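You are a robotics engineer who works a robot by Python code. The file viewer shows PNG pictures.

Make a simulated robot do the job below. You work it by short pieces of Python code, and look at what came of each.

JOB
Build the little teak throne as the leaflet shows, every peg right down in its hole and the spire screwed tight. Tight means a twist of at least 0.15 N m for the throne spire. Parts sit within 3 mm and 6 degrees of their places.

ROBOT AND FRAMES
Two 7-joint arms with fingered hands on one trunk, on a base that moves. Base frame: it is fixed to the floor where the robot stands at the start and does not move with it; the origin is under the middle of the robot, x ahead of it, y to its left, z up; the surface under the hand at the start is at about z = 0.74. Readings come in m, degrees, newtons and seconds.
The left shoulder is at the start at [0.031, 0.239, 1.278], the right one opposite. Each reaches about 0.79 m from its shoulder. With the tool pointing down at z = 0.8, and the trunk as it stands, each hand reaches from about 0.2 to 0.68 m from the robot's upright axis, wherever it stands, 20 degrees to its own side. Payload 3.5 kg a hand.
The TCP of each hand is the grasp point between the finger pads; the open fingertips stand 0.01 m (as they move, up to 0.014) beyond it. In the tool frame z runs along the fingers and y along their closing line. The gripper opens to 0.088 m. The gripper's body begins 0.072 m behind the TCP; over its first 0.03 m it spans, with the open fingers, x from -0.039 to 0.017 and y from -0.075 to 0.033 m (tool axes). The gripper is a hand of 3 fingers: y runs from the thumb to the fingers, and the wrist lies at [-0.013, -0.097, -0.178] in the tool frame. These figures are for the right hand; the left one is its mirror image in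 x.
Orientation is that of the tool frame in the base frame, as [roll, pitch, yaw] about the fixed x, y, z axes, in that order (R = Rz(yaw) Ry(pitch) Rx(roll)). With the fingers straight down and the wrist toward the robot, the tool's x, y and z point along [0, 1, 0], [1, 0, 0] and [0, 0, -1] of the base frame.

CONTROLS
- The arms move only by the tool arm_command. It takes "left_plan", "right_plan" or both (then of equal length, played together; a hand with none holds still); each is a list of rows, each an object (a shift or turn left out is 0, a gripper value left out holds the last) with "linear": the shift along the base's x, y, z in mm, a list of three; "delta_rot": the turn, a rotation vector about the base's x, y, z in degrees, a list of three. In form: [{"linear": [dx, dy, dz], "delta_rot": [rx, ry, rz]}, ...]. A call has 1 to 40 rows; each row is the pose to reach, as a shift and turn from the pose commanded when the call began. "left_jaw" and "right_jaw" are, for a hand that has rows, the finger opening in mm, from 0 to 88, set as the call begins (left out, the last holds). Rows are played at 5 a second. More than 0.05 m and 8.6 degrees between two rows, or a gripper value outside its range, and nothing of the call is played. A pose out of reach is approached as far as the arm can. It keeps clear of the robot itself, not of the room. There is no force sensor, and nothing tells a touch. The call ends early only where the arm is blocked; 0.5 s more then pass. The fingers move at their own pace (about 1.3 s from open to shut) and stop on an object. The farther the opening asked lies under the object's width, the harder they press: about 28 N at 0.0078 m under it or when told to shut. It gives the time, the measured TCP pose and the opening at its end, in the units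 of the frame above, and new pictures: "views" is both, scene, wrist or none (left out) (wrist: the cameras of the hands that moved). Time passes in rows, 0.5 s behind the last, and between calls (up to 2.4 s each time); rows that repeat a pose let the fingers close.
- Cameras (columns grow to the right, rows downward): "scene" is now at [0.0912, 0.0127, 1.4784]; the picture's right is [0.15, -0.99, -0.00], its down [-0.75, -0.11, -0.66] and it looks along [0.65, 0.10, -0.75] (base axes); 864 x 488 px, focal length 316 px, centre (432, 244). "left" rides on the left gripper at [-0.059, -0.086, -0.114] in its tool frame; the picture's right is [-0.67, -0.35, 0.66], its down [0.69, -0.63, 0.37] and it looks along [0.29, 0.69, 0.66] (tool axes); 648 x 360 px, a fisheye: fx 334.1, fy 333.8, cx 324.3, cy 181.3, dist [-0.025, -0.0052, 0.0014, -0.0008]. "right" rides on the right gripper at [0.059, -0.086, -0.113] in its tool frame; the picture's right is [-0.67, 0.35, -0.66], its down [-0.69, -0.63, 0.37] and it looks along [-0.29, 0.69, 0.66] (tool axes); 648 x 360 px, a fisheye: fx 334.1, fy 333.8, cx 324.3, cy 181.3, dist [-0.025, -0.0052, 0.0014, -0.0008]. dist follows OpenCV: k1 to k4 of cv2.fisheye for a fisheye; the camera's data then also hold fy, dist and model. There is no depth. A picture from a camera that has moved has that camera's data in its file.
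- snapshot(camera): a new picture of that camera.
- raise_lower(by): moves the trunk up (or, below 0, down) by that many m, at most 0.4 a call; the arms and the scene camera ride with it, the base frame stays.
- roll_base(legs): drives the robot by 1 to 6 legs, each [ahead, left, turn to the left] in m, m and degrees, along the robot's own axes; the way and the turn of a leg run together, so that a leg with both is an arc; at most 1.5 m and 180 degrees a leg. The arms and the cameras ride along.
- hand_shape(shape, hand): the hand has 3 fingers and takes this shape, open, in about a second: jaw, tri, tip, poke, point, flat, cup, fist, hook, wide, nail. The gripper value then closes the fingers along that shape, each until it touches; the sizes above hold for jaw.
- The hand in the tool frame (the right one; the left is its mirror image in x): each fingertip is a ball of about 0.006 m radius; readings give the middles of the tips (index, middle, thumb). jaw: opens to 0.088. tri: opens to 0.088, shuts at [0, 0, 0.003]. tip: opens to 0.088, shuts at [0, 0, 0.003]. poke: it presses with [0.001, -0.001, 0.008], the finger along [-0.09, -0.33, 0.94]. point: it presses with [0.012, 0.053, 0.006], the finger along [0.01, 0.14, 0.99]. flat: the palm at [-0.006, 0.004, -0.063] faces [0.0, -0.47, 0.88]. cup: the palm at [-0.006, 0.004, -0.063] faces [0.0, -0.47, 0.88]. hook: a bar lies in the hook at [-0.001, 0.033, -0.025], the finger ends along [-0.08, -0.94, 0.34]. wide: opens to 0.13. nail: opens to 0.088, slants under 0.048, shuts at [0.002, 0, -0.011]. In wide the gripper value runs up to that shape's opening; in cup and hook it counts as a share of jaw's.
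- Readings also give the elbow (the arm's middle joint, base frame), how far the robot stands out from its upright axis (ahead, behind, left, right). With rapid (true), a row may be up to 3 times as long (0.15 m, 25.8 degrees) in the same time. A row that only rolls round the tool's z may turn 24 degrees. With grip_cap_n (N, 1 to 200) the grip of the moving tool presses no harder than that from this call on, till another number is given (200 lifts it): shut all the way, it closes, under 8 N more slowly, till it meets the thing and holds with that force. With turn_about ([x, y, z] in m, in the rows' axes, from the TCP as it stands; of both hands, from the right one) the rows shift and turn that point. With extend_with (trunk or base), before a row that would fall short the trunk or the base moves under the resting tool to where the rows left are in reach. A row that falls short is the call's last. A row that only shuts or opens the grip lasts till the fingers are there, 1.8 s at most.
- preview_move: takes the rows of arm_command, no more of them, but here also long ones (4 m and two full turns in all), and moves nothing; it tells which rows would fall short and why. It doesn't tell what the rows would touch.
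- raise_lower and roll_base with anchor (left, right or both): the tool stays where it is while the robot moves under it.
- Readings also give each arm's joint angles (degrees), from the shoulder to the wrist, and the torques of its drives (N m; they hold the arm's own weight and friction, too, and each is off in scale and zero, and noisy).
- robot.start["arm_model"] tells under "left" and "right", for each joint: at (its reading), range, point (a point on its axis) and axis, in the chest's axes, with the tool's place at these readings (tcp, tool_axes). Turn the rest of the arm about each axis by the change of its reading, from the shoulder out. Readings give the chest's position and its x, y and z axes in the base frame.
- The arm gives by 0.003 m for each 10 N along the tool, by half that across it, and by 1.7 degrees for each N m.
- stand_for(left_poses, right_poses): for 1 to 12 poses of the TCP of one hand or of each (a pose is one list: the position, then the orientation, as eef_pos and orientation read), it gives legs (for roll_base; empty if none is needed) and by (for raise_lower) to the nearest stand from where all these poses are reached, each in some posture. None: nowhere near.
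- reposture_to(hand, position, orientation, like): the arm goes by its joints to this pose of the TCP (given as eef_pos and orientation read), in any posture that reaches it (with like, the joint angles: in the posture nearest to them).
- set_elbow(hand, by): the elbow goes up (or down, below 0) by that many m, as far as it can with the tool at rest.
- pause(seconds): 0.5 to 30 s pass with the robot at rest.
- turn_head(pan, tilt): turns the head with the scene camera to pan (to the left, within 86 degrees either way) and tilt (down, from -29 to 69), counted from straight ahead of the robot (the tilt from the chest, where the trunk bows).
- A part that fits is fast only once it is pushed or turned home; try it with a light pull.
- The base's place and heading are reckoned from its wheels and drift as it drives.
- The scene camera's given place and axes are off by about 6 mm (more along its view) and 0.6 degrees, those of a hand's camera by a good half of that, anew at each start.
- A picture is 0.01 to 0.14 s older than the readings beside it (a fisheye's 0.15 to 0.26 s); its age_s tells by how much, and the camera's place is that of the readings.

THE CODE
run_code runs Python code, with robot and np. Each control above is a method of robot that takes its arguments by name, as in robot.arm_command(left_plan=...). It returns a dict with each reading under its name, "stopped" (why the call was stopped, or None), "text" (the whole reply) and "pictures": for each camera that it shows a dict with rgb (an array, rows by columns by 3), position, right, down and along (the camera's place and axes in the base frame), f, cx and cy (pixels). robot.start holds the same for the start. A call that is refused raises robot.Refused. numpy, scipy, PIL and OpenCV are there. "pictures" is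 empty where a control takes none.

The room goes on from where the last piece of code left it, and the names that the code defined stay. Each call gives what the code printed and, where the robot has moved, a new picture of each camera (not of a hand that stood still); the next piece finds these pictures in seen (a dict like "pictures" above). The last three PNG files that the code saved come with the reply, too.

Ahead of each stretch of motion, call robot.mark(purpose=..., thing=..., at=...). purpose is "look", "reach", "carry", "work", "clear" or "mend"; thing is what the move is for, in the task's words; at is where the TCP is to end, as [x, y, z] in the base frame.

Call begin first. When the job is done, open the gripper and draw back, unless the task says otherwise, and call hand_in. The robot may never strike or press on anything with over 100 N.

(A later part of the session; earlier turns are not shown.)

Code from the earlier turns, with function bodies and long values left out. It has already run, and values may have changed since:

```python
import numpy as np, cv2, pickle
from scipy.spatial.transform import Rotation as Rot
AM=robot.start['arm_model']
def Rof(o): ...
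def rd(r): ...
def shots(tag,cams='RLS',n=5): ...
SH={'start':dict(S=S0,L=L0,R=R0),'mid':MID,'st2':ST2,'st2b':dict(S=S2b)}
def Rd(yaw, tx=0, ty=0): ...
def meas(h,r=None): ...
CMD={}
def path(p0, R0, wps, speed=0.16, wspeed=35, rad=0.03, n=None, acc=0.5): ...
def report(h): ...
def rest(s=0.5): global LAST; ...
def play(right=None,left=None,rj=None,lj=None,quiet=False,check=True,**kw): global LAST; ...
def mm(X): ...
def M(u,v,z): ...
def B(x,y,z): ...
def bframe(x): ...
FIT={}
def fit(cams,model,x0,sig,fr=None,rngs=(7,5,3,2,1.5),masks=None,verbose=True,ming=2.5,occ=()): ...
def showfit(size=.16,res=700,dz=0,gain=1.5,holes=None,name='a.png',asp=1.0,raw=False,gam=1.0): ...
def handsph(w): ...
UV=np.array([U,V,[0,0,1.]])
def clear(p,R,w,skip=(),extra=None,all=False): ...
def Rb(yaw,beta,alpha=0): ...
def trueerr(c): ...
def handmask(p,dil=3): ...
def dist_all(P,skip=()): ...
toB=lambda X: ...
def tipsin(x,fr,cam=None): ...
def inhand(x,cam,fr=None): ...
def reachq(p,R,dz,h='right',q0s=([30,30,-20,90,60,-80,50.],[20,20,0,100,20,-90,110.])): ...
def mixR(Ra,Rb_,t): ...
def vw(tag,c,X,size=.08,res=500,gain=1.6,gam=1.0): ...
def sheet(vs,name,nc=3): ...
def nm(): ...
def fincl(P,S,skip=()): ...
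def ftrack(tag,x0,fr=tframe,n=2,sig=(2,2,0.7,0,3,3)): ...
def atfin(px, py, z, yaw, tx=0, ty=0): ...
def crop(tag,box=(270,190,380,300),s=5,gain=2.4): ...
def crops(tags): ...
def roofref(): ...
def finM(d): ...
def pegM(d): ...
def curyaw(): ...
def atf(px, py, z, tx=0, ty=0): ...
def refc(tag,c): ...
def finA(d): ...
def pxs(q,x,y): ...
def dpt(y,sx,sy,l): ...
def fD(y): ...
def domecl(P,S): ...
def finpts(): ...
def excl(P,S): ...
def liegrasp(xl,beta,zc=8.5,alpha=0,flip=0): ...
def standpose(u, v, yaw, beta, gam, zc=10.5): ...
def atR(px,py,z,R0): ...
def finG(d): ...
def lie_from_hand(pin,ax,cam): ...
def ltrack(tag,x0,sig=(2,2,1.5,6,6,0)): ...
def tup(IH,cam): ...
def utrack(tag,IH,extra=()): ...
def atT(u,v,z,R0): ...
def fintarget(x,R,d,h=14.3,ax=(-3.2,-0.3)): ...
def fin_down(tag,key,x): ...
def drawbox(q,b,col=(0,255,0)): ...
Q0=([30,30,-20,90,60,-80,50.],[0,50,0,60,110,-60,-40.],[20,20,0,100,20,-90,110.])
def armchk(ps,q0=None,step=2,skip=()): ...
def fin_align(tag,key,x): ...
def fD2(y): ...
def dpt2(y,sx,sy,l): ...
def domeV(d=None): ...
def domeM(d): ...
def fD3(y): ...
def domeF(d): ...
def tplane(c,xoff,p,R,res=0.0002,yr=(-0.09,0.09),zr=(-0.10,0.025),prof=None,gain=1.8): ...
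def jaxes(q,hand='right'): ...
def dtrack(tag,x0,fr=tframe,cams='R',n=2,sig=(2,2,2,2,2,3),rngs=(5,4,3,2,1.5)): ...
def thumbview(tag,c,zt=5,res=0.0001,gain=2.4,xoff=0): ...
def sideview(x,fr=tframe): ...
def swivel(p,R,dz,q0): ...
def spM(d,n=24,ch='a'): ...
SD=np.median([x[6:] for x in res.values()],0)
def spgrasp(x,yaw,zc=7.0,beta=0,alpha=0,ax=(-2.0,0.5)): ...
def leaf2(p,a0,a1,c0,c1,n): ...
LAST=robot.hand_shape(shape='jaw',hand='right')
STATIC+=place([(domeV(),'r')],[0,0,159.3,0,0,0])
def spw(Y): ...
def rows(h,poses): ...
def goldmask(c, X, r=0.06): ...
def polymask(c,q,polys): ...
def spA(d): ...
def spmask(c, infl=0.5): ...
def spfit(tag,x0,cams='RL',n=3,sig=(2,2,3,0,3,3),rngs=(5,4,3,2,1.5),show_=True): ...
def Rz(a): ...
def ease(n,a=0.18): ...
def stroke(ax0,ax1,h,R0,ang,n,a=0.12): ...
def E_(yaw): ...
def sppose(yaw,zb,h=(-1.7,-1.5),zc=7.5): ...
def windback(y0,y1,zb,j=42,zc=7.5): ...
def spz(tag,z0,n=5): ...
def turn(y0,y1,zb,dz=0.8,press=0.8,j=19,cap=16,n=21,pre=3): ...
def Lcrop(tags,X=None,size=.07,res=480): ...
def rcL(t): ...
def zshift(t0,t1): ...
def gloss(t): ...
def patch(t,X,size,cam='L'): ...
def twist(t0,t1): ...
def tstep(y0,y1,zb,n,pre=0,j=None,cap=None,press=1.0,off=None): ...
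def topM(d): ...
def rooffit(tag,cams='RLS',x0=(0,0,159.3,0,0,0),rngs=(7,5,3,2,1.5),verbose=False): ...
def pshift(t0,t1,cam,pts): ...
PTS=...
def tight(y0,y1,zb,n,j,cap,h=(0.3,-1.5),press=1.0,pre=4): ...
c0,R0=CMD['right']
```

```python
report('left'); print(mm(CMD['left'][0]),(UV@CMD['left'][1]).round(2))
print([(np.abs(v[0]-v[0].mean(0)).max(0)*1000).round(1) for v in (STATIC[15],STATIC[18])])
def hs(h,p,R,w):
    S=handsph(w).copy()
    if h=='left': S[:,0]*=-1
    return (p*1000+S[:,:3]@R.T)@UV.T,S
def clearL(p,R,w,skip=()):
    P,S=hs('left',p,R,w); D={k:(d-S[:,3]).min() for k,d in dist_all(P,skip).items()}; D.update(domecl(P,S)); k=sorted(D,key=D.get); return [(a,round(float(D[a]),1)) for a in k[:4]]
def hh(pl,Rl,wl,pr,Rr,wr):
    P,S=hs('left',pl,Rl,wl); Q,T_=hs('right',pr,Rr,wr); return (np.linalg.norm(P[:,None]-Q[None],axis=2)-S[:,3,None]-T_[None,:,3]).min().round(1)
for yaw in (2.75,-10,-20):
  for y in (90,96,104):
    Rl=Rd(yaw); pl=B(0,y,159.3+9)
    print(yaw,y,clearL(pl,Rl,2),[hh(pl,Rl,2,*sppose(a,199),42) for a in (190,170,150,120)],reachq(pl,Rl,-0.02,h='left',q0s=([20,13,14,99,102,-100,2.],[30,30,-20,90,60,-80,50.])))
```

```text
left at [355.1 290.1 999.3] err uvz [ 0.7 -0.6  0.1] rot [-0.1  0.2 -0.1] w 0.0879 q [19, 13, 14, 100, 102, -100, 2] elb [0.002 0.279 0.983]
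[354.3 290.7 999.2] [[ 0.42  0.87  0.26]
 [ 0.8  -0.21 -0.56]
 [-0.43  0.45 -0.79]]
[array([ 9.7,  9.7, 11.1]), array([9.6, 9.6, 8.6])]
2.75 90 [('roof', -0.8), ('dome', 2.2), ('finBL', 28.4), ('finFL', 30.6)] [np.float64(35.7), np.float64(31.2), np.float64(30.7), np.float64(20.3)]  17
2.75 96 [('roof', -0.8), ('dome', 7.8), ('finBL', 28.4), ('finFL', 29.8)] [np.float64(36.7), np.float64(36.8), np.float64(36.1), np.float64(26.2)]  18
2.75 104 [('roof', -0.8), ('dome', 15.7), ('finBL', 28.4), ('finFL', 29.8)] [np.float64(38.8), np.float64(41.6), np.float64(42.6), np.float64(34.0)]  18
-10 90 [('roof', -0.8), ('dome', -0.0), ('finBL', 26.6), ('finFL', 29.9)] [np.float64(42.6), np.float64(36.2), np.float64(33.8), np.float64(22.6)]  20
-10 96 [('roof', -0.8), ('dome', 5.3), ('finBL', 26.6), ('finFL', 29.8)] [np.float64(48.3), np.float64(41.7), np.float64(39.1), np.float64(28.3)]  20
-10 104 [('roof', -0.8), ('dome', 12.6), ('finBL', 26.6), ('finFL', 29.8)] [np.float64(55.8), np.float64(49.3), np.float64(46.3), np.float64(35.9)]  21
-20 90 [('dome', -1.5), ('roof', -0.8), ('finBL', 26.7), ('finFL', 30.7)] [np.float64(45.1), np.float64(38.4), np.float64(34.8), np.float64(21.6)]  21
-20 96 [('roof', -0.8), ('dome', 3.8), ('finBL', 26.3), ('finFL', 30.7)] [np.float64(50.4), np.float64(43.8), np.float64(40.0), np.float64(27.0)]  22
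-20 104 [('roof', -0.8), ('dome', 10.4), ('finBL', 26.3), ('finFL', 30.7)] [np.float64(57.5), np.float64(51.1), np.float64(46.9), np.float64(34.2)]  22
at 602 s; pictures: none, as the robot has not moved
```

```python
LOBS=(CMD['left'][0].copy(),CMD['left'][1].copy())
Rl=Rd(2.75); pl=B(0,96,159.3+9.5)
lw=[(M(425,215,1012),mixR(LOBS[1],Rl,0.6)),(pl+[0,0,0.035],Rl),(pl+[0,0,0.002],Rl)]
lps=path(*CMD['left'],lw,speed=0.1,rad=0.02,acc=0.2); n=len(lps); print(n)
c0,R0=CMD['right']; pa=B(0,0,199+8.4+2.8+0.5)-E_(130); pe,Re=sppose(185,199.0,h=(-0.6,-1.5),zc=8.4)
rps=[(0.5*(c0+pa),Rd(72)),(pa,Rd(77))]+[(pa,Rd(77+103*s)) for s in ease(n-4,0.25)]+[(pe,Re),(pe,Re)]
print(min((clearL(p_,R_,max(2,88-12*i))[0][::-1],i) for i,(p_,R_) in enumerate(lps[:-3])))
print(min(hh(*a,max(2,88-12*i),*b,42) for i,(a,b) in enumerate(zip(lps,rps))))
print(robot.preview_move(left_plan=rows('left',lps),right_plan=rows('right',rps))['text'][:300])
```

```text
14
((-90.5, 'lefthand'), 0)
36.0
every row is in reach
left fingertips at the last pose, as now bent (base frame): [[0.422, 0.347, 0.947], [0.417, 0.36, 0.946], [0.33, 0.309, 0.949]]
right fingertips at the last pose, as now bent (base frame): [[0.394, 0.226, 0.985], [0.387, 0.239, 0.986], [0.44, 0.256, 0.987]]
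at 602 s; pictures: scene
```

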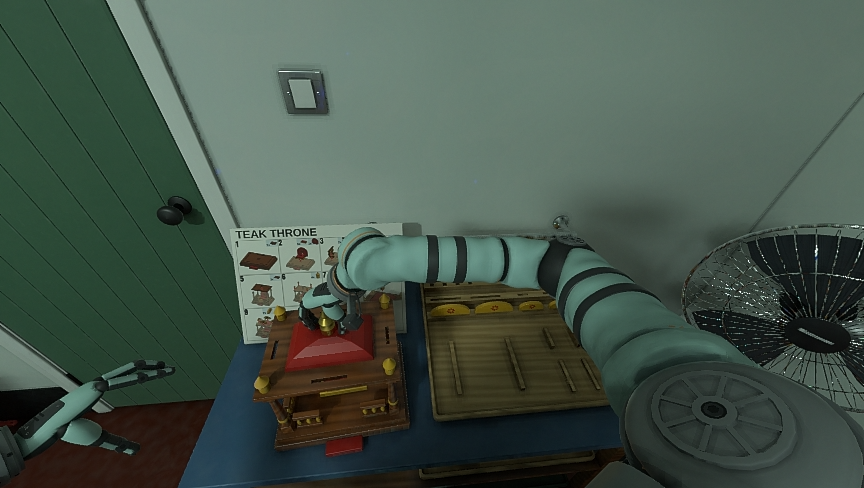

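```python
cl=min((clearL(p_,R_,max(2,88-12*i),skip=('lefthand',))[0][::-1],i) for i,(p_,R_) in enumerate(lps[:-3])); print(cl)
print([clearL(p_,R_,max(2,88-12*i),skip=('lefthand','roof'))[0] for i,(p_,R_) in enumerate(lps)])
if cl[0][0]>6:
    robot.mark(purpose="reach",thing="roof (steadied by the left hand) and spire",at=pl.tolist())
    play(left=lps,right=rps,lj=3); rest(); report('left'); print(LAST['left_fingertips'],LAST['left_joint torques'],LAST['right_joint torques'])
    o=shots('s_st','RLS',3)
    cl_=refc('s_st','L'); 
    sheet([vw('s_st',c,B(0,60,180),.22,640) for c in 'RLS'],nm(),3); print(FIT['D'].round(4))
```

```text
((31.8, 'dome'), 10)
[('finFL', 100.2), ('finFL', 90.3), ('finFL', 79.8), ('finFL', 70.3), ('finFL', 62.3), ('finFL', 53.6), ('finFL', 42.3), ('finFL', 36.1), ('finFL', 33.5), ('finFL', 34.8), ('dome', 31.8), ('dome', 18.8), ('dome', 9.3), ('dome', 8.4)]
right at [478.2  62.8 990.4] err uvz [ 1.8 -0.5  1.8] rot [ 0.1 -0.  -0.1] w 0.0413 q [75, 23, -61, 49, 155, -135, -68] elb [ 0.413 -0.158  1.194]
left at [474.9 156.7 949.9] err uvz [ 0.8 -1.9  0.5] rot [-0.4  0.  -0.4] w 0.0045 q [44, 12, -36, 89, 48, -94, 57] elb [0.123 0.281 1.05 ]
left at [475.1 157.2 949.6] err uvz [ 1.  -1.5  0.2] rot [-0.4  0.  -0.4] w 0.001 q [44, 12, -36, 89, 48, -94, 57] elb [0.123 0.281 1.05 ]
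[[-0.0047, 0.0057, 0.003], [0.0092, 0.0062, 0.003], [-0.0006, -0.0065, 0.0016]] [11.17, 0.27, 2.96, 3.34, 0.09, 0.07, -0.06] [15.47, 4.17, 4.45, 1.57, 0.25, 0.2, 0.12]
[[-0.001  -0.0009 -0.0002 -0.0081  0.0083  0.0001]]
at 605 s; pictures: scene, right, left, zz121.png
```

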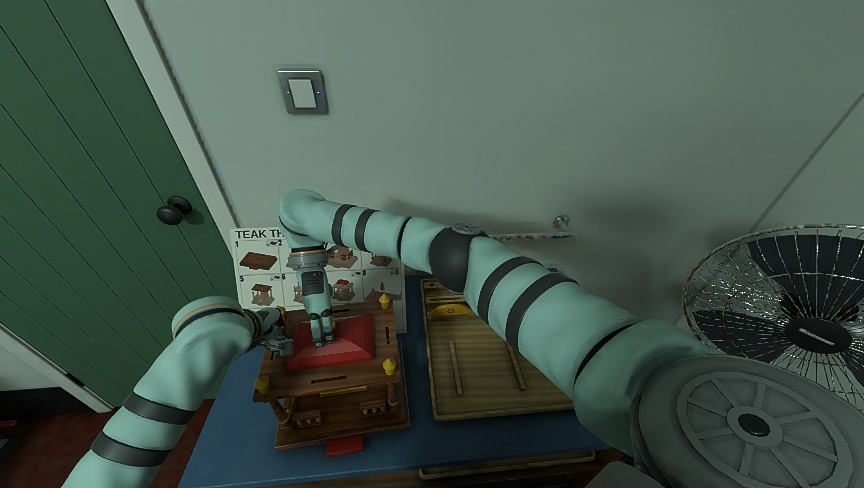

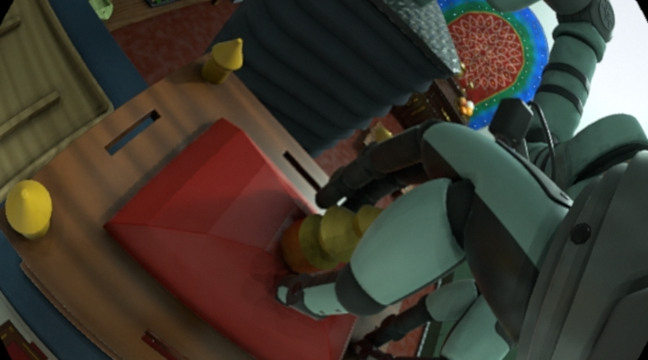

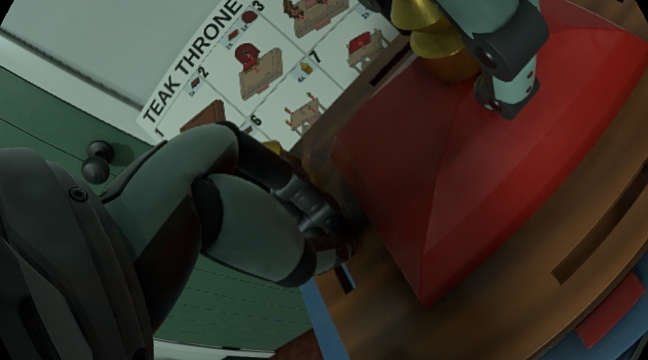

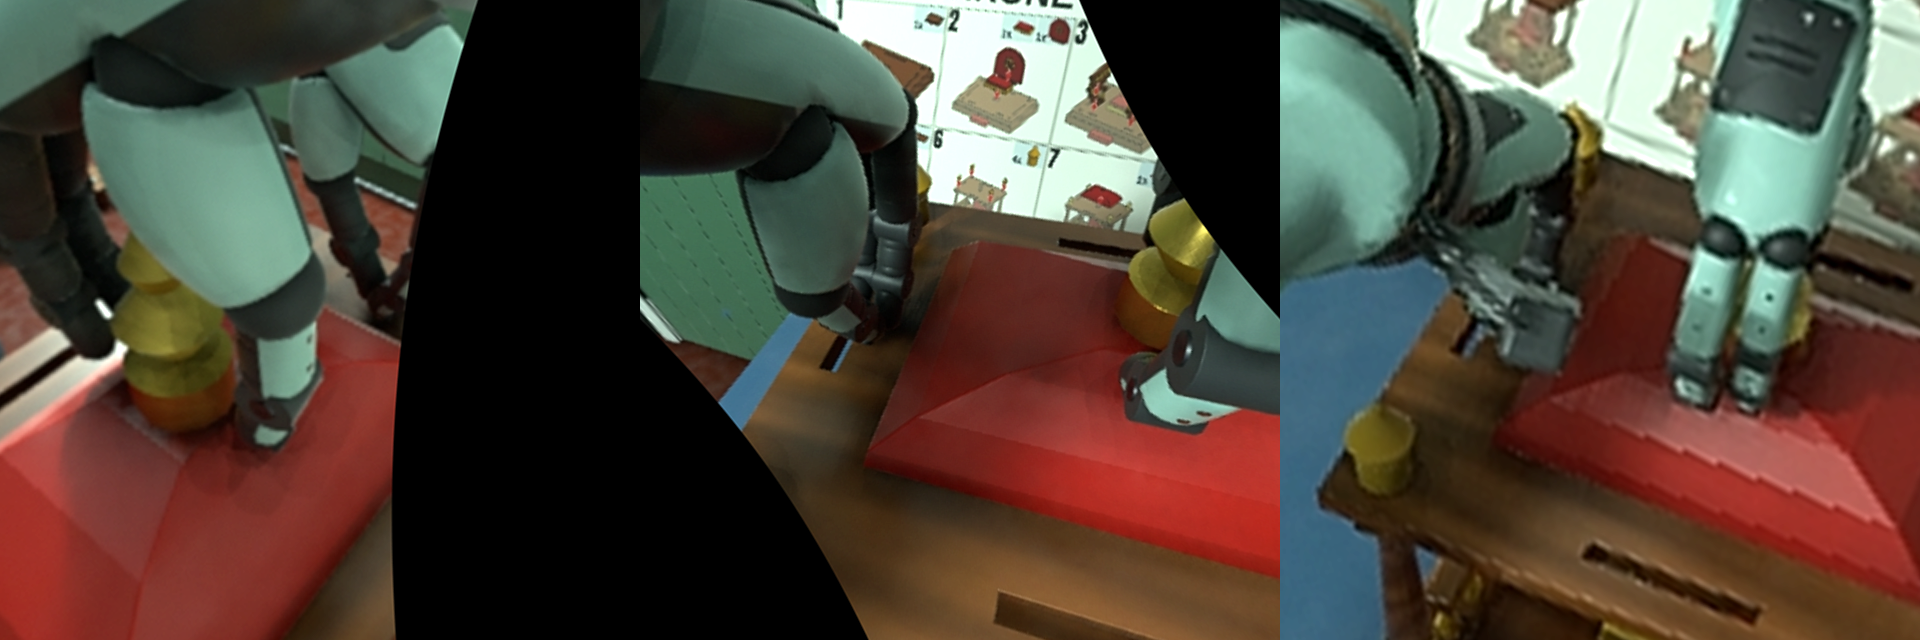

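```python
c0,R0=CMD['left']; t0=np.array(LAST['left_joint torques'])
robot.mark(purpose="work",thing="roof (steadied by the left hand)",at=(c0-[0,0,0.003]).tolist())
play(left=path(c0,R0,[(c0-[0,0,0.009],R0)],n=4)); rest(); report('left'); print(LAST['left_fingertips'])
def wrench(hand,dt,X=None,q=None):
    P_,A_=jaxes(np.array(q if q is not None else LAST[hand+'_joint angles']),hand); X=meas(hand)[0] if X is None else X
    J=np.c_[np.cross(A_,X-P_),A_[:,2]]; sg=np.array([.6,.6,.5,.5,.08,.08,.045])
    Jw=J/sg[:,None]; F=np.linalg.lstsq(Jw,-dt/sg,rcond=None)[0]; sd=np.sqrt(np.diag(np.linalg.inv(Jw.T@Jw)))
    return np.r_[UV@F[:3],F[3]].round(2),sd.round(2)
print(wrench('left',np.array(LAST['left_joint torques'])-t0))
o=shots('s_st2','RLS',3); xr=rooffit('s_st2'); cR=refc('s_st2','R'); trueerr(cR); print(inhand([0,0,199.2,0,0,0],cR)); print(LAST['right_joint torques'])
```

```text
left at [474.4 158.7 949.3] err uvz [0.3 0.1 8.9] rot [-0.4 -0.3 -0.3] w 0.004 q [44, 12, -36, 89, 47, -93, 56] elb [0.123 0.281 1.05 ]
left at [473.7 158.4 949.6] err uvz [-0.4 -0.2  9.2] rot [-0.5 -0.3 -0.3] w 0.0014 q [44, 12, -36, 89, 47, -93, 56] elb [0.123 0.281 1.05 ]
[[-0.0051, 0.0075, 0.0032], [0.0106, 0.0063, 0.003], [-0.0002, -0.008, 0.0033]]
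(array([-4.08, -0.54, 18.17, -0.02]), array([1.01, 0.46, 1.23, 0.06]))
s_st2 roof [  2.26  -0.29 157.88  -0.28   0.17  -0.39] sd [0.3  0.47 0.56 0.09 0.11 0.09]
true tcp - cmd [-1.4 -1.6  1. ] [-0.04 -0.38  0.14]
(array([-0.7, -3.7, 11.8]), array([   0.1 ,   -0.59, -177.61]))
[15.8, 3.58, 4.18, 0.79, 0.25, 0.15, 0.07]
at 607 s; pictures: scene
```

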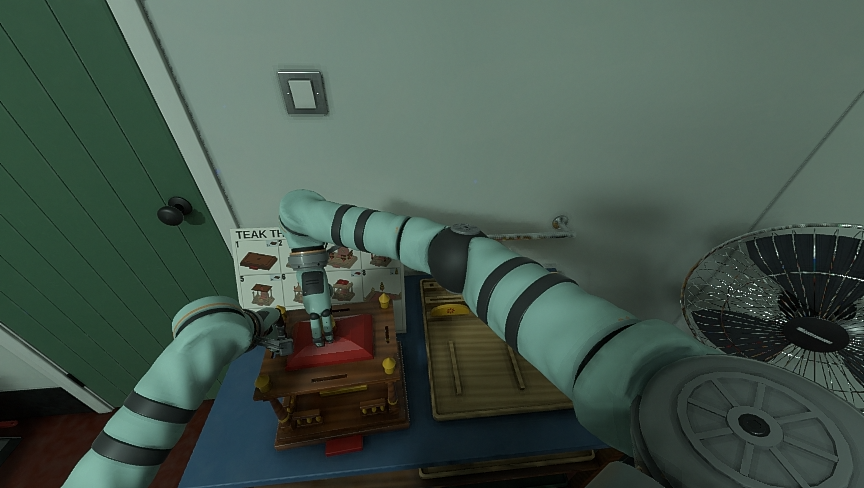

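```python
c0,R0=CMD['right']; h_=np.array([-0.5,-1.5,11.0])/1000
pa=c0+R0@np.array([-0.2,-2.2,0.8])/1000; ax=pa+R0@h_
tb=0.5*(np.array([15.47,4.17,4.45,1.57,0.25,0.2,0.12])+np.array(LAST['right_joint torques']))
ps=[(pa,R0)]*3+[(ax-Rz(a)@R0@h_,Rz(a)@R0) for a in(-3,-9,-16,-23,-30)]
robot.mark(purpose="work",thing="spire",at=ps[-1][0].tolist())
play(right=ps,rj=0,grip_cap_n=200); print(LAST['right_fingertips'],LAST['right_joint torques']); t_a=np.array(LAST['right_joint torques'])
o=shots('s_t13','RLS',1); report('left'); print(LAST['left_joint torques'])
xr=rooffit('s_t13',x0=(2,0,159,-0.5,0,0),rngs=(9,7,5,3,2,1.5))
sheet([vw(t,c,B(0,0,212),.09,480,gain=2.2) for t in('s_st2','s_t13') for c in 'RLS'],nm(),3)
```

```text
right at [479.1  63.3 991. ] err uvz [ 0.6 -1.2  3.2] rot [ 0.2  0.1 -0.4] w 0.0087 q [68, 32, -56, 63, 142, -110, -54] elb [ 0.424 -0.213  1.177]
[[0.0078, 0.0139, 0.0053], [-0.0106, 0.0058, 0.0006], [-0.0061, -0.0083, -0.0004]] [12.04, 3.64, 2.69, 1.93, 0.31, -0.55, 0.27]
left at [475.3 157.2 948.4] err uvz [ 1.2 -1.4  8. ] rot [-0.7 -0.3 -0.5] w 0.0056 q [44, 12, -36, 89, 48, -93, 56] elb [0.123 0.279 1.05 ]
[2.53, 3.12, -1.35, -3.36, -0.35, -1.44, -0.56]
s_t13 roof [  0.45  -3.39 158.54  -0.78  -0.35  -1.07] sd [0.32 0.49 0.56 0.1  0.11 0.1 ]
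at 610 s; pictures: scene, right, zz122.png
```

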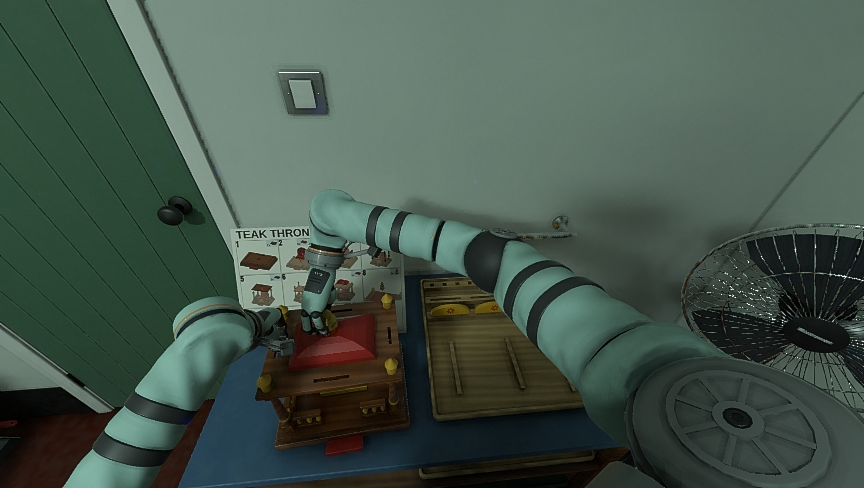

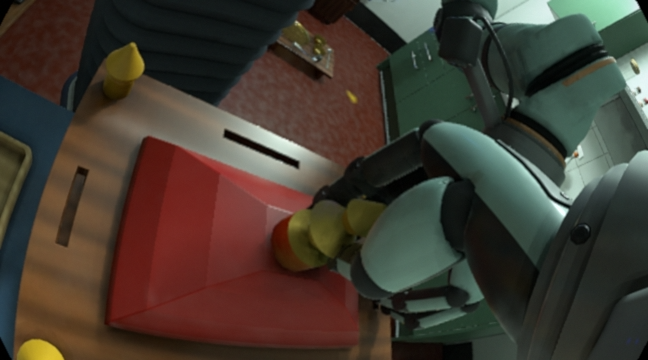

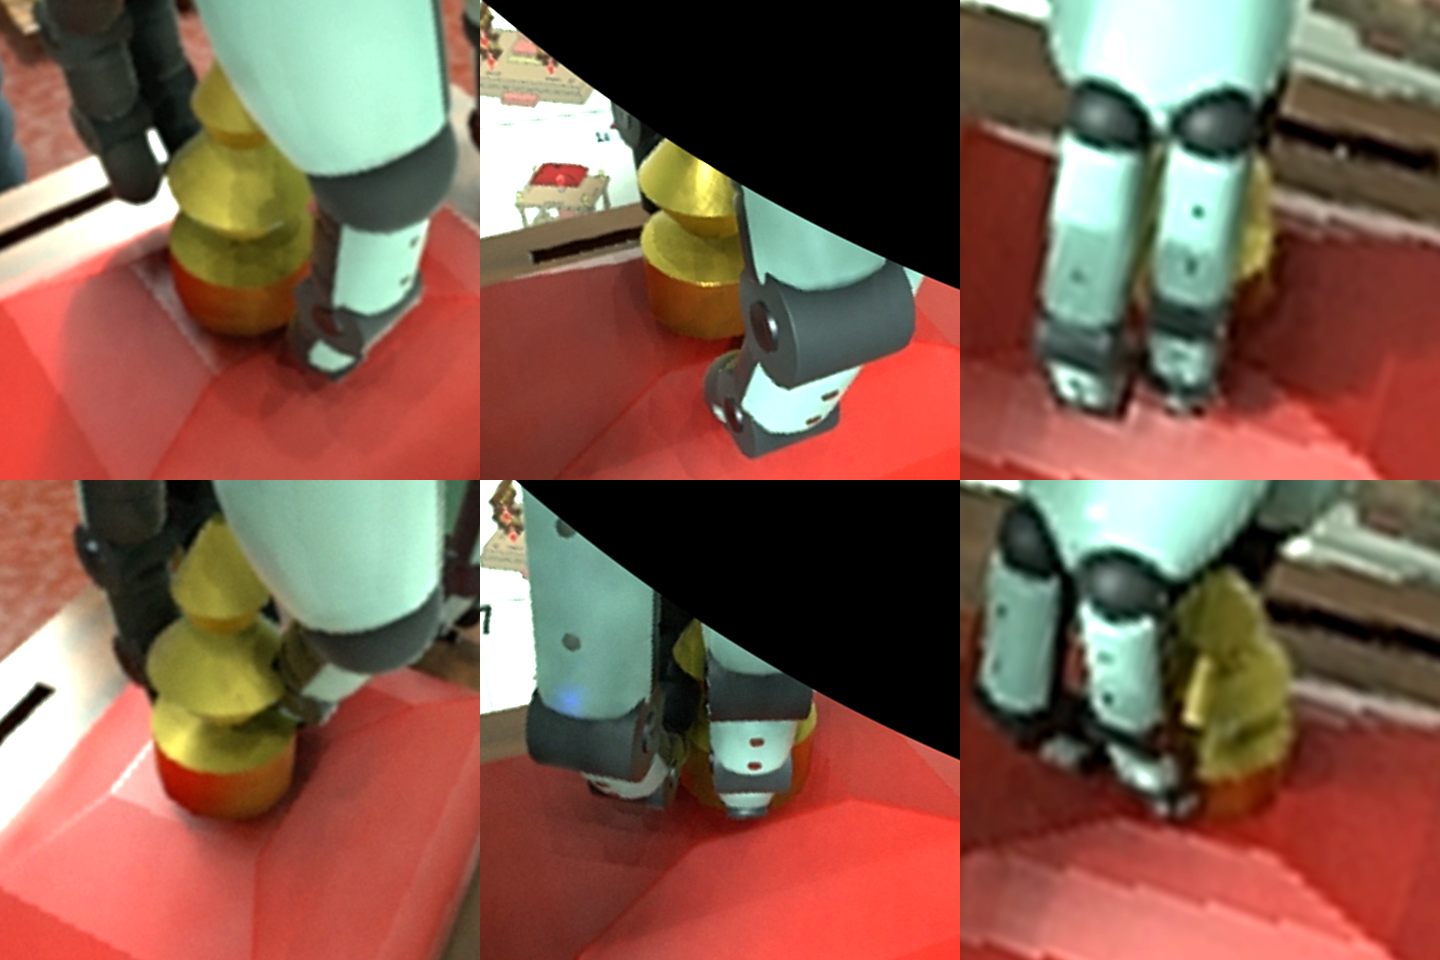

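```python
c0,R0=CMD['right']
robot.mark(purpose="mend",thing="spire",at=c0.tolist())
play(right=[(c0+[0,0,0.001],R0)]*3,rj=44,check=False); rest(0.7); t_b=np.array(LAST['right_joint torques']); print(LAST['right_fingertips'],t_b); report('left')
print('wrench at end of twist',wrench('right',t_a-t_b))
o=shots('s_r13','RLS',6); xr=rooffit('s_r13')
sheet([vw(t,c,B(0,0,215),.06,640,gain=2.6) for t in('s_st2','s_r13') for c in 'RL'],nm(),2)
```

```text
right at [478.6  64.2 990.9] err uvz [ 0.1 -0.3  2.1] rot [ 0.2 -0.1 -0.1] w 0.0454 q [68, 31, -56, 63, 142, -110, -54] elb [ 0.421 -0.212  1.176]
[[0.005, 0.0282, 0.0032], [-0.0094, 0.0282, 0.0022], [-0.0001, -0.0286, 0.002]] [15.17  3.78  5.06  1.39  0.38  0.17  0.11]
left at [474.  157.9 949.6] err uvz [-0.1 -0.7  9.2] rot [-0.3 -0.3 -0.3] w 0.0035 q [44, 12, -36, 89, 47, -93, 56] elb [0.125 0.281 1.053]
wrench at end of twist (array([ 4.06,  4.36,  3.94, -0.01]), array([0.55, 0.61, 0.93, 0.05]))
s_r13 roof [  2.74  -0.94 157.39  -0.62  -0.16  -0.13] sd [0.33 0.47 0.57 0.1  0.11 0.1 ]
at 613 s; pictures: scene, right, zz123.png
```

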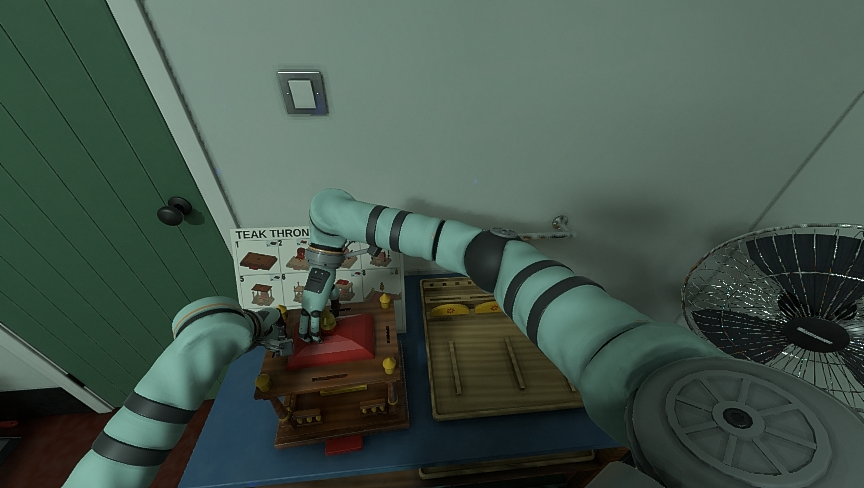

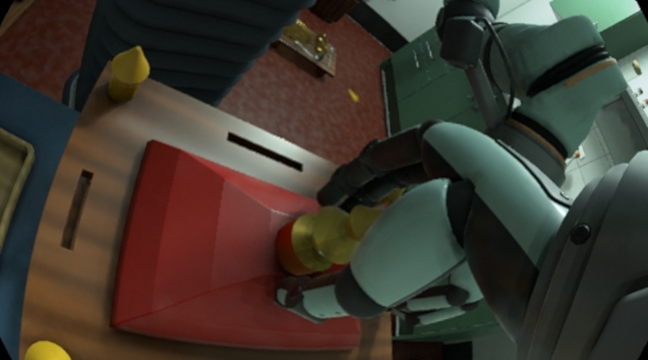

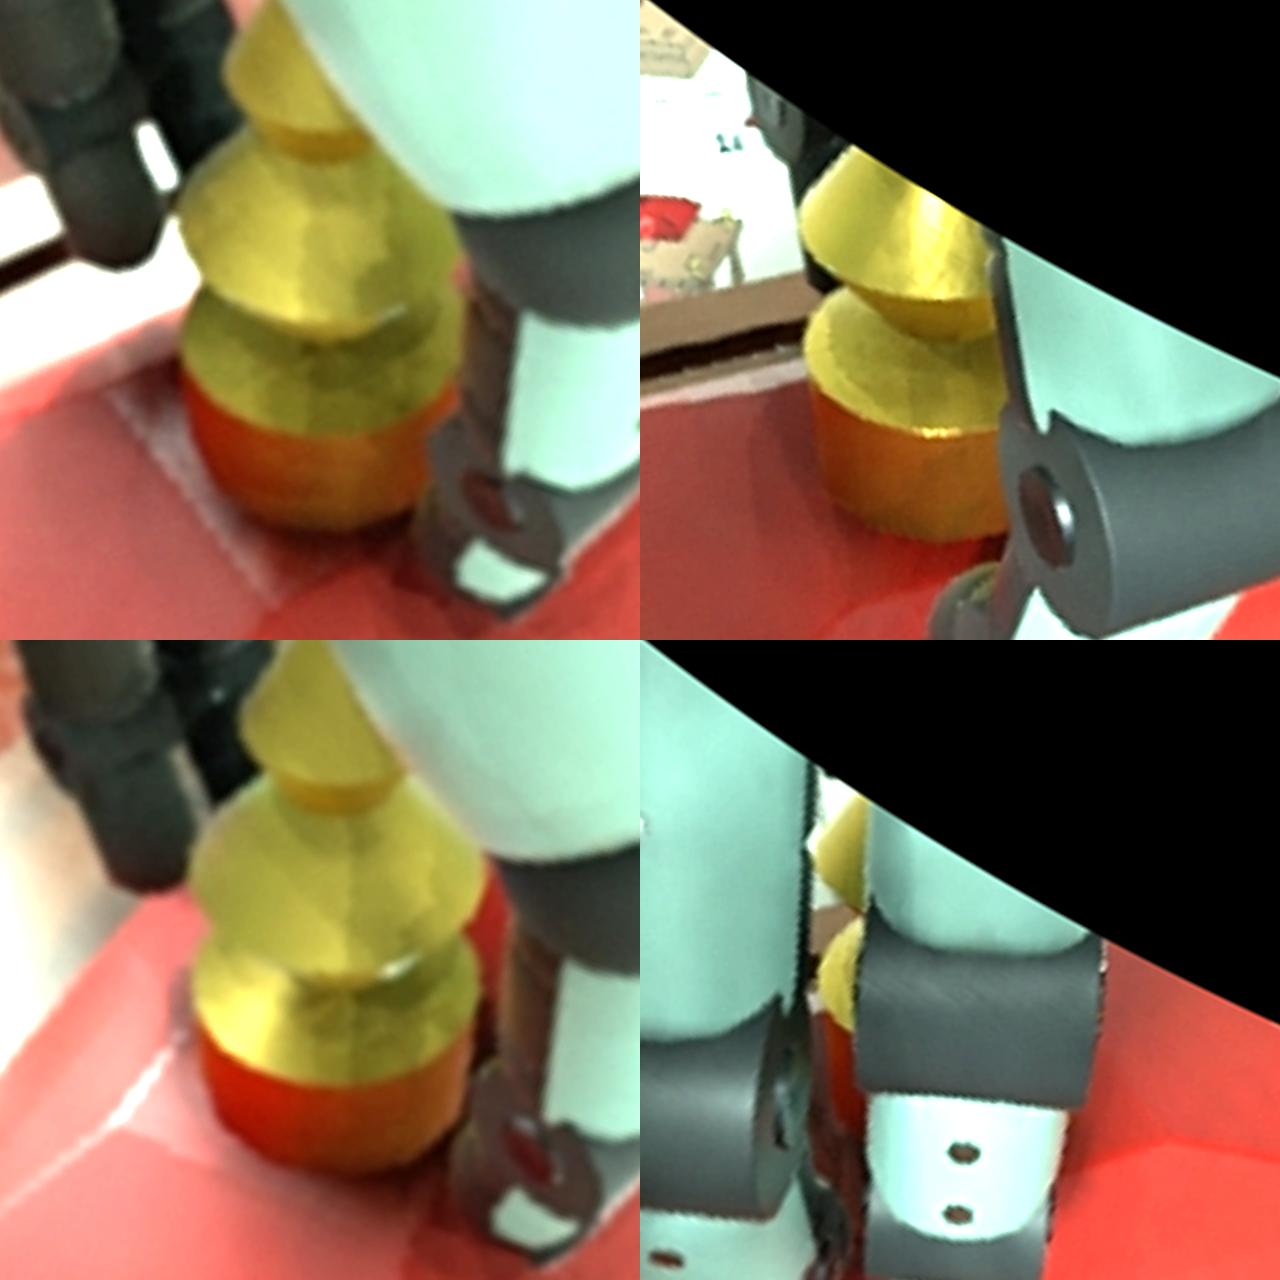

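```python
def toolw(tag,free):
    r=SH[tag]['R']['rd']; dt=np.array(r['right_joint torques'])-np.mean([SH[f]['R']['rd']['right_joint torques'] for f in free],0)
    W_,sd=wrench('right',dt,np.array(r['right_eef_pos']),r['right_joint angles']); R=UV@Rof(r['right_orientation'])
    print(tag,'F tool',(R.T@W_[:3]).round(1),'T',W_[3],sd[3],'tips',(np.array(r['right_fingertips'])*1000).round(1).tolist())
toolw('s_t8',['s_r8','s_r8c']); toolw('s_t12',['s_r12']); toolw('s_t9',['s_r12']); toolw('s_t13',['s_r13'])
for t in SH:
    if t.startswith('s_') and 'R' in SH[t]:
        r=SH[t]['R']['rd']; print(t,r['right_joint torques'][4:],np.round(np.array(r['right_fingertips'])[:,0]*1000,1).tolist(),round(r['right_joint angles'][6]))
```

```text
s_t8 F tool [ 0.3 -1.  -3.8] T -0.04 0.05 tips [[10.3, 3.3, 1.1], [-6.1, 17.8, 3.9], [-0.8, -12.7, 1.7]]
s_t12 F tool [ 2.1  1.5 -1.1] T -0.04 0.06 tips [[5.6, 9.9, 3.0], [-8.3, 14.3, 3.4], [2.3, -11.8, 1.7]]
s_t9 F tool [ 1.3 -0.3 -1.6] T -0.02 0.06 tips [[5.0, 15.3, 2.8], [-9.9, 14.4, 3.6], [-1.3, -16.8, 1.0]]
s_t13 F tool [-5.7 -1.8 -3.9] T -0.02 0.05 tips [[7.8, 13.9, 5.3], [-10.6, 5.8, 0.6], [-6.1, -8.3, -0.4]]
s_pre [-0.31, -0.15, 0.1] [4.8, -8.8, -0.1] 140
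s_g [-0.31, -0.13, 0.13] [5.2, -8.8, -0.1] 128
s_l [-0.37, -0.12, 0.07] [5.5, -9.1, 0.2] 133
s_h [0.28, 0.23, 0.15] [5.5, -8.9, -0.3] -56
s_i [0.44, 0.3, 0.08] [5.5, -8.9, -0.3] -59
s_i2 [0.28, 0.27, 0.08] [5.5, -8.9, -0.3] -60
s_t1 [-0.27, -0.21, 0.13] [5.5, -8.9, -0.3] 138
s_w1 [0.31, 0.23, 0.13] [4.8, -9.5, 0.3] -59
s_w1b [0.31, 0.23, 0.13] [4.8, -9.5, 0.3] -59
s_t2 [-0.31, -0.2, 0.18] [4.6, -8.5, 0.5] 130
s_w2 [0.18, 0.22, 0.19] [5.1, -9.3, -0.4] -60
s_w3 [0.24, 0.21, 0.09] [5.3, -10.4, -0.1] -61
s_w4 [0.23, 0.23, 0.11] [5.1, -8.9, 0.2] -62
s_t5 [-0.15, -0.06, 0.04] [4.8, -9.2, 0.1] 137
s_w5 [0.24, 0.25, 0.15] [4.9, -9.2, -0.5] -63
s_t6 [-0.43, -0.28, 0.1] [5.0, -9.4, 0.9] 138
s_w6 [0.23, 0.25, 0.15] [5.4, -9.6, 0.7] -64
s_t7 [-0.37, -0.29, 0.16] [5.2, -10.3, 0.3] 140
s_w7 [0.28, 0.26, 0.21] [5.3, -9.4, 0.2] -65
s_t8 [0.12, 0.14, 0.04] [10.3, -6.1, -0.8] -27
s_r8 [0.3, 0.24, 0.15] [9.3, -8.0, 0.1] -27
s_r8b [0.3, 0.24, 0.15] [9.3, -8.0, 0.1] -27
s_r8c [0.3, 0.26, 0.06] [6.2, -9.0, 0.1] -27
s_t9 [-0.24, 0.09, 0.07] [5.0, -9.9, -1.3] 40
s_t10 [-0.22, -0.15, 0.07] [6.0, -8.2, -0.7] 140
s_w8 [0.32, 0.14, 0.08] [4.4, -8.7, -1.3] -66
s_t11 [0.09, 0.19, 0.12] [5.0, -9.2, -0.8] -6
s_t12 [-0.28, -0.19, 0.01] [5.6, -8.3, 2.3] 40
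s_r12 [-0.02, 0.32, 0.13] [5.6, -8.3, 0.1] 40
s_st [0.25, 0.2, 0.12] [5.6, -8.3, 0.1] -68
s_st2 [0.25, 0.15, 0.07] [5.6, -8.3, 0.1] -69
s_t13 [0.31, -0.55, 0.27] [7.8, -10.6, -6.1] -54
s_r13 [0.38, 0.17, 0.11] [5.0, -9.4, -0.1] -54
at 613 s; pictures: none, as the robot has not moved
```

```python
def feats(r):
    m=AM['right']; q=r['right_joint angles']; R=np.eye(3); t=np.zeros(3); P=[];A=[];RR=[]
    cp=np.array(r['chest position']); cR_=np.array(r['chest axes']).T
    for i in range(7):
        a=np.array(m['axis'][i]); a/=np.linalg.norm(a); p=np.array(m['point'][i])
        P.append(cR_@(R@p+t)+cp); A.append(cR_@R@a)
        Ri=Rot.from_rotvec(a*np.radians(q[i]-m['at'][i])).as_matrix(); t=R@(p-Ri@p)+t; R=R@Ri; RR.append(cR_@R)
    z=np.array([0,0,1.]); F=[]
    for i in range(7):
        F.append(np.r_[[A[i]@np.cross(RR[j][:,k],z) for j in range(i,7) for k in range(3)],1.0])
    return F,np.array(P),np.array(A)
RS={t:o['R']['rd'] for t,o in SH.items() if 'R' in o and 'rd' in o['R'] and 'chest axes' in o['R']['rd']}
print(len(RS),[t for t in RS if 'roof' in t or t.startswith('r_')])
tags=[t for t in RS if not(t.startswith('roof') or t in('r_up','d_g','d_g3','d_l1','d_l2','d_s','d_l3','d_l4','d_l5','d_up','d_h','d_h2','d_i','d_s2'))]
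FF={t:feats(r) for t,r in RS.items()}; COEF=[]
for i in range(7):
    X=np.array([FF[t][0][i] for t in tags]); y=np.array([RS[t]['right_joint torques'][i] for t in tags]); w=np.ones(len(y))
    for it in range(15):
        c=np.linalg.solve((X*w[:,None]).T@X+1e-4*np.eye(X.shape[1]),(X*w[:,None]).T@y); e=y-X@c; s=1.48*np.median(np.abs(e)); w=1/(1+(e/(2*s))**2)
    COEF.append(c); print(i+1,round(s,3),end='; ')
SGJ=np.array([.6,.55,.4,.4,.07,.07,.04])
def load(r,X=None,mode='z'):
    F,P,A=feats(r); dt=np.array(r['right_joint torques'])-np.array([F[i]@COEF[i] for i in range(7)]); X=np.array(r['right_eef_pos']) if X is None else X
    J=np.cross(A,X-P); J=np.c_[J,A[:,2]] if mode!='z' else J[:,2:]
    Jw=J/SGJ[:,None]; W_=np.linalg.lstsq(Jw,-dt/SGJ,rcond=None)[0]; return W_,np.sqrt(np.diag(np.linalg.inv(Jw.T@Jw))),dt
print()
for t in RS:
    if t.startswith('roof') or t.startswith('r_') or t in('d_l3','d_l5','d_up','d_h','d_h2','d_i','s_l','s_h'):
        W_,sd,dt=load(RS[t]); print(t,W_.round(1),sd.round(1),dt.round(2))
for t in('s_t9','s_t10','s_t11','s_t12','s_t13'):
    W_,sd,dt=load(RS[t],mode='T'); print(t,W_.round(2),sd.round(2))
```

```text
196 ['r_pre', 'r_g', 'r_up', 'roof_h', 'roof_h2', 'roof_i', 'roof_d']
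1 0.344; 2 0.345; 3 0.194; 4 0.199; 5 0.034; 6 0.044; 7 0.029; 
r_pre [-0.3] [0.4] [-0.07  0.13  0.16  0.02 -0.01  0.04  0.02]
r_g [1.1] [0.4] [-0.44  0.04 -0.19 -0.36  0.05 -0.23 -0.01]
r_up [-3.2] [0.4] [1.37 0.3  0.91 0.38 0.04 0.54 0.12]
roof_h [-3.] [0.4] [ 1.55 -0.6   0.6   1.1  -0.08  0.42  0.05]
roof_h2 [-2.9] [0.4] [ 1.47 -0.42  0.68  1.32 -0.07  0.38  0.09]
roof_i [-2.8] [0.4] [ 1.35 -0.39  0.72  0.96 -0.06  0.38  0.1 ]
roof_d [-0.6] [0.4] [ 0.13  0.26 -0.06  0.19  0.05  0.11  0.03]
d_l3 [-1.2] [0.7] [ 0.36  0.28  0.28  0.24 -0.03  0.12  0.02]
d_l5 [-1.4] [0.7] [-0.03  0.6   0.22  0.08  0.03  0.14  0.01]
d_up [-1.] [0.7] [-0.35  0.81  0.52  0.45  0.07  0.03  0.04]
d_h [-1.4] [0.6] [ 0.3  -0.23  0.48  0.31 -0.15 -0.02 -0.01]
d_h2 [-2.] [0.6] [ 1.06  0.05  0.61  0.44 -0.14 -0.08  0.04]
d_i [-2.] [0.5] [ 0.51  0.03  0.6   0.47 -0.21 -0.1  -0.03]
s_l [-0.8] [0.6] [ 1.05  0.25 -0.13 -0.21 -0.08 -0.02 -0.05]
s_h [-0.2] [0.6] [ 0.19  0.27  0.18  0.16 -0.02  0.01  0.03]
s_t9 [-1.22 -0.22  1.37 -0.01] [0.3  0.85 1.04 0.05]
s_t10 [-0.31  0.48  1.23 -0.03] [0.54 0.84 1.04 0.06]
s_t11 [-0.32  0.04  1.42  0.03] [0.4  0.68 0.92 0.05]
s_t12 [-2.08  1.6   0.69 -0.03] [0.3  0.85 1.05 0.05]
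s_t13 [ 2.2   5.94  3.79 -0.04] [0.5  0.54 0.85 0.04]
at 613 s; pictures: none, as the robot has not moved
```

```python
def spcl(P,S):
    Q=np.array([toB(M(*a)) for a in P]); r=np.hypot(Q[:,0],Q[:,1]); z=Q[:,2]-199.2
    pr=np.array([(SD[0],0),(SD[0],SD[1])]+[(SD[i],SD[i+1]) for i in range(2,12,2)]+[(0,SD[11])]); pp=np.concatenate([a+(b-a)*np.linspace(0,1,12)[:,None] for a,b in zip(pr[:-1],pr[1:])])
    d=np.hypot(r[:,None]-pp[:,0],z[:,None]-pp[:,1]).min(1)*np.where((r<np.interp(z,pr[:-1,1]+np.arange(7)*1e-6,pr[:-1,0]))&(z>0)&(z<SD[11]),-1,1)
    return (d-S[:,3]).min()
def both(P,S): return {**domecl(P,S),'spireB':spcl(P,S)}
SK=('spire','lefthand','stud','post')
def sidepose(yaw,beta,zs=16.3,hy=-0.8,hz=2.8,e=M(1.0,-0.5,0.5)):
    R=Rb(yaw,beta); return B(0,0,199.2+zs)-R@np.array([0,hy,hz])/1000-e,R
for beta in (65,75,85):
    for yaw in (-90,-75,-60,-45,-15,0,15,30,45,60):
        p_,R_=sidepose(yaw,beta,e=np.zeros(3)); c=clear(p_,R_,30,skip=SK,extra=domecl,all=True)
        print(beta,yaw,[(a,float(b)) for a,b in c[:3]],reachq(p_,R_,-0.02,q0s=Q0))
```

```text
65 -90 [('dome', 2.6), ('roof', 41.2), ('finFL', 43.0)]   2
65 -75 [('dome', 2.7), ('roof', 41.2), ('finFR', 52.3)]   2
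65 -60 [('dome', 2.4), ('finFR', 36.8), ('roof', 41.2)]   3
65 -45 [('dome', 1.7), ('finFR', 30.5), ('roof', 41.2)]  20
65 -15 [('dome', 2.2), ('finFR', 24.5), ('roof', 41.2)]   9
65 0 [('dome', 3.1), ('finFR', 27.2), ('roof', 41.2)]  23
65 15 [('dome', 3.3), ('finBR', 32.7), ('finFR', 37.9)]  34
65 30 [('dome', 2.8), ('finBR', 29.6), ('roof', 41.2)]  42
65 45 [('dome', 1.5), ('finBR', 25.7), ('roof', 41.2)]  41
65 60 [('dome', 1.4), ('finBR', 25.0), ('roof', 41.2)]  41
75 -90 [('dome', 2.2), ('finFL', 30.6), ('roof', 38.4)]   2
75 -75 [('dome', 2.1), ('roof', 38.4), ('finFR', 47.8)]   2
75 -60 [('dome', 1.8), ('finFR', 30.7), ('roof', 38.4)]   2
75 -45 [('dome', 1.0), ('finFR', 22.6), ('roof', 38.4)]   8
75 -15 [('dome', 2.1), ('finFR', 6.1), ('GFR', 28.0)]   4
75 0 [('dome', 2.8), ('finFR', 7.0), ('GFR', 29.0)]  22
75 15 [('dome', 2.8), ('finFR', 23.7), ('finBR', 25.9)]  35
75 30 [('dome', 2.0), ('finBR', 19.8), ('roof', 38.4)]  36
75 45 [('dome', 1.0), ('finBR', 10.4), ('GBR', 32.3)]  37
75 60 [('dome', 1.0), ('finBR', 6.2), ('GBR', 27.4)]  38
85 -90 [('dome', 2.0), ('finFL', 20.4), ('roof', 24.5)]   2
85 -75 [('dome', 1.9), ('roof', 24.6), ('finFR', 43.9)]   2
85 -60 [('dome', 1.4), ('roof', 24.5), ('finFR', 30.1)]   2
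85 -45 [('dome', 0.8), ('finFR', 21.7), ('roof', 24.5)]   2
85 -15 [('finFR', -12.0), ('dome', 2.2), ('GFR', 9.5)]   7
85 0 [('finFR', -13.6), ('dome', 2.7), ('GFR', 8.5)]  24
85 15 [('dome', 2.5), ('finFR', 11.6), ('roof', 23.6)]  28
85 30 [('dome', 1.5), ('finBR', 18.0), ('roof', 23.7)]  30
85 45 [('dome', 0.8), ('finBR', 3.6), ('GBR', 19.4)]  33
85 60 [('finBR', -13.6), ('dome', 1.0), ('GBR', 7.9)]  32
at 613 s; pictures: none, as the robot has not moved
```

```python
c0,R0=CMD['right']; ps_,Rs_=sidepose(48,70,zs=17.0)
rw=[(c0+[0,0,0.004],Rd(140)),(B(0,0,218),Rb(95,22)),(ps_+[0,0,0.002],Rb(55,60)),(ps_,Rs_)]
rps=path(c0,R0,rw,speed=0.1,wspeed=36,rad=0.002); n=len(rps)
l0,L0=CMD['left']; lw=[(l0+[0,0,0.05],L0),(M(425,215,1015),mixR(LOBS[1],L0,0.6)),LOBS]
lps=path(l0,L0,lw,speed=0.11,rad=0.02,acc=0.3); lps+=[lps[-1]]*(n-len(lps)); print(n,len(lps))
for i,(a,b) in enumerate(zip(lps,rps)):
    if i%2==0 or i==n-1: print(i,clearL(*a,min(56,4+14*i),skip=('lefthand',))[0],[(k,float(v)) for k,v in clear(*b,44,skip=SK,extra=both,all=True)[:3]],hh(*a,56,*b,44))
armchk(rps,skip=('lefthand',))
st=[sidepose(y,70) for y in (35,20,5)]
print(robot.preview_move(left_plan=rows('left',lps+[lps[-1]]*3),right_plan=rows('right',rps+st))['text'][:300])
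```

```text
20 20
0 ('roof', -0.4) [('dome', 3.5), ('spireB', 8.4), ('roof', 41.5)] 35.8
2 ('dome', 30.3) [('dome', 7.5), ('spireB', 8.1), ('roof', 44.7)] 32.7
4 ('finFL', 20.1) [('spireB', 8.2), ('dome', 8.2), ('roof', 46.0)] 62.1
6 ('finFL', 46.2) [('spireB', 8.6), ('dome', 9.8), ('roof', 46.3)] 85.1
8 ('finFL', 68.5) [('dome', 9.2), ('spireB', 9.5), ('roof', 46.0)] 121.8
10 ('finFL', 88.9) [('dome', 8.8), ('spireB', 9.3), ('roof', 45.9)] 165.5
12 ('finFL', 105.1) [('dome', 8.1), ('spireB', 9.3), ('roof', 45.8)] 195.7
14 ('finFL', 105.1) [('dome', 6.7), ('spireB', 9.1), ('roof', 44.9)] 202.6
16 ('finFL', 105.1) [('dome', 4.5), ('spireB', 8.9), ('finBR', 36.8)] 207.0
18 ('finFL', 105.1) [('dome', 3.1), ('spireB', 8.9), ('finBR', 19.3)] 210.3
19 ('finFL', 105.1) [('dome', 2.9), ('spireB', 8.9), ('finBR', 17.2)] 210.8
arm (48, 'finBR', [480.2, 62.1, 995.3]) end q [40, 46, -46, 81, 146, -48, 6] elbow [ 372.5 -349.7 1098. ] wrist [ 542.8 -124.6 1044.1]
every row is in reach
left fingertips at the last pose, as now bent (base frame): [[0.22, 0.401, 1.002], [0.221, 0.415, 0.995], [0.208, 0.404, 0.994]]
right fingertips at the last pose, as now bent (base frame): [[0.441, 0.259, 0.999], [0.444, 0.254, 0.986], [0.392, 0.23, 0.995]]
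at 613 s; pictures: scene
```

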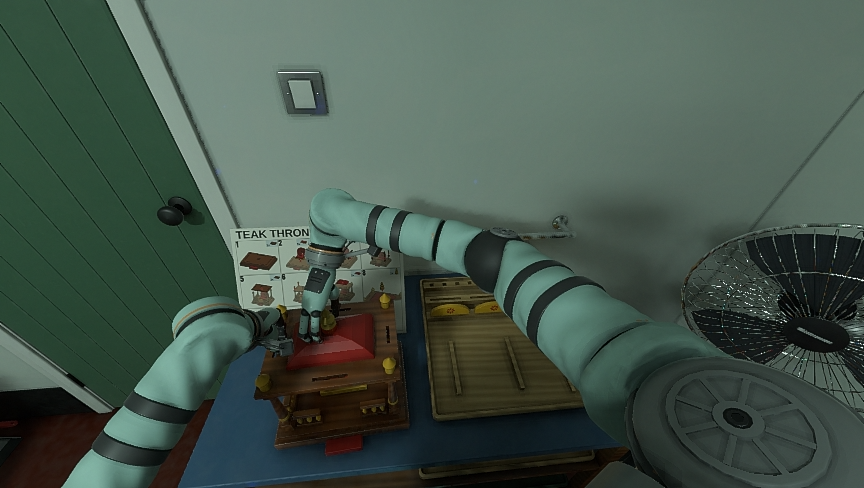

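```python
robot.mark(purpose="reach",thing="spire",at=ps_.tolist())
play(left=lps,right=rps,lj=60); rest(); print(LAST['right_fingertips'],load(rd(LAST),mode='T')[0].round(2))
o=shots('s_sd','RLS',4); xr0=rooffit('s_sd'); cR=refc('s_sd','R'); trueerr(cR); XSP=[0,0,199.2,0,0,0]; tipsin(XSP,bframe,cR); print(inhand(XSP,cR))
xsp=fit([cR,refc('s_sd','L')],spA,np.r_[XSP,SD],[1,1,1,0,.3,.3]+[0]*12,rngs=(3,2,1.5),masks=[handmask(cR,1),spmask(refc('s_sd','L'))],ming=2); tipsin(xsp,bframe,cR)
showfit(.1,800,20,name=nm(),gain=1.8)
```

```text
right at [480.7  63.1 995.9] err uvz [0.5 1.  0.6] rot [-0.3 -0.4  0.2] w 0.0444 q [38, 45, -43, 82, 142, -49, 10] elb [ 0.369 -0.348  1.094]
left at [ 355.5  291.2 1000.3] err uvz [1.2 0.5 1.1] rot [ 0.2 -0.2 -0. ] w 0.0605 q [17, 32, -4, 100, 108, -74, -5] elb [-0.046  0.357  1.018]
[[0.005, 0.0282, 0.0032], [-0.0094, 0.0282, 0.0022], [-0.0001, -0.0286, 0.002]] [-0.36  0.06 -0.3  -0.07]
s_sd roof [  1.58  -1.52 159.21  -0.39   0.02   0.12] sd [0.33 0.3  0.34 0.08 0.09 0.09]
true tcp - cmd [-0.9  0.2  0.2] [-0.39 -0.22  0.32]
tips in part frame [[16.9, 22.9, 21.2], [21.1, 18.7, 8.1], [-20.8, -19.7, 17.0]]
(array([-16.3,   0. ,   6.9]), array([-27.7 , -65.63,  39.63]))
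fit [-0.25, -0.21, 199.86, 0.0, -0.16, 0.15, 13.14, 12.7, 6.18, 17.09, 13.1, 27.04, 5.05, 37.21, 8.08, 42.0, 1.4, 54.86] 
 sd [0.13, 0.24, 0.15, 0.0, 0.27, 0.18, 0.0, 0.0, 0.0, 0.0, 0.0, 0.0, 0.0, 0.0, 0.0, 0.0, 0.0, 0.0] [(93, 0.29), (54, 0.44)]
tips in part frame [[17.1, 23.1, 20.6], [21.4, 18.9, 7.5], [-20.6, -19.5, 16.2]]
at 619 s; pictures: scene, right, left, zz124.png
```

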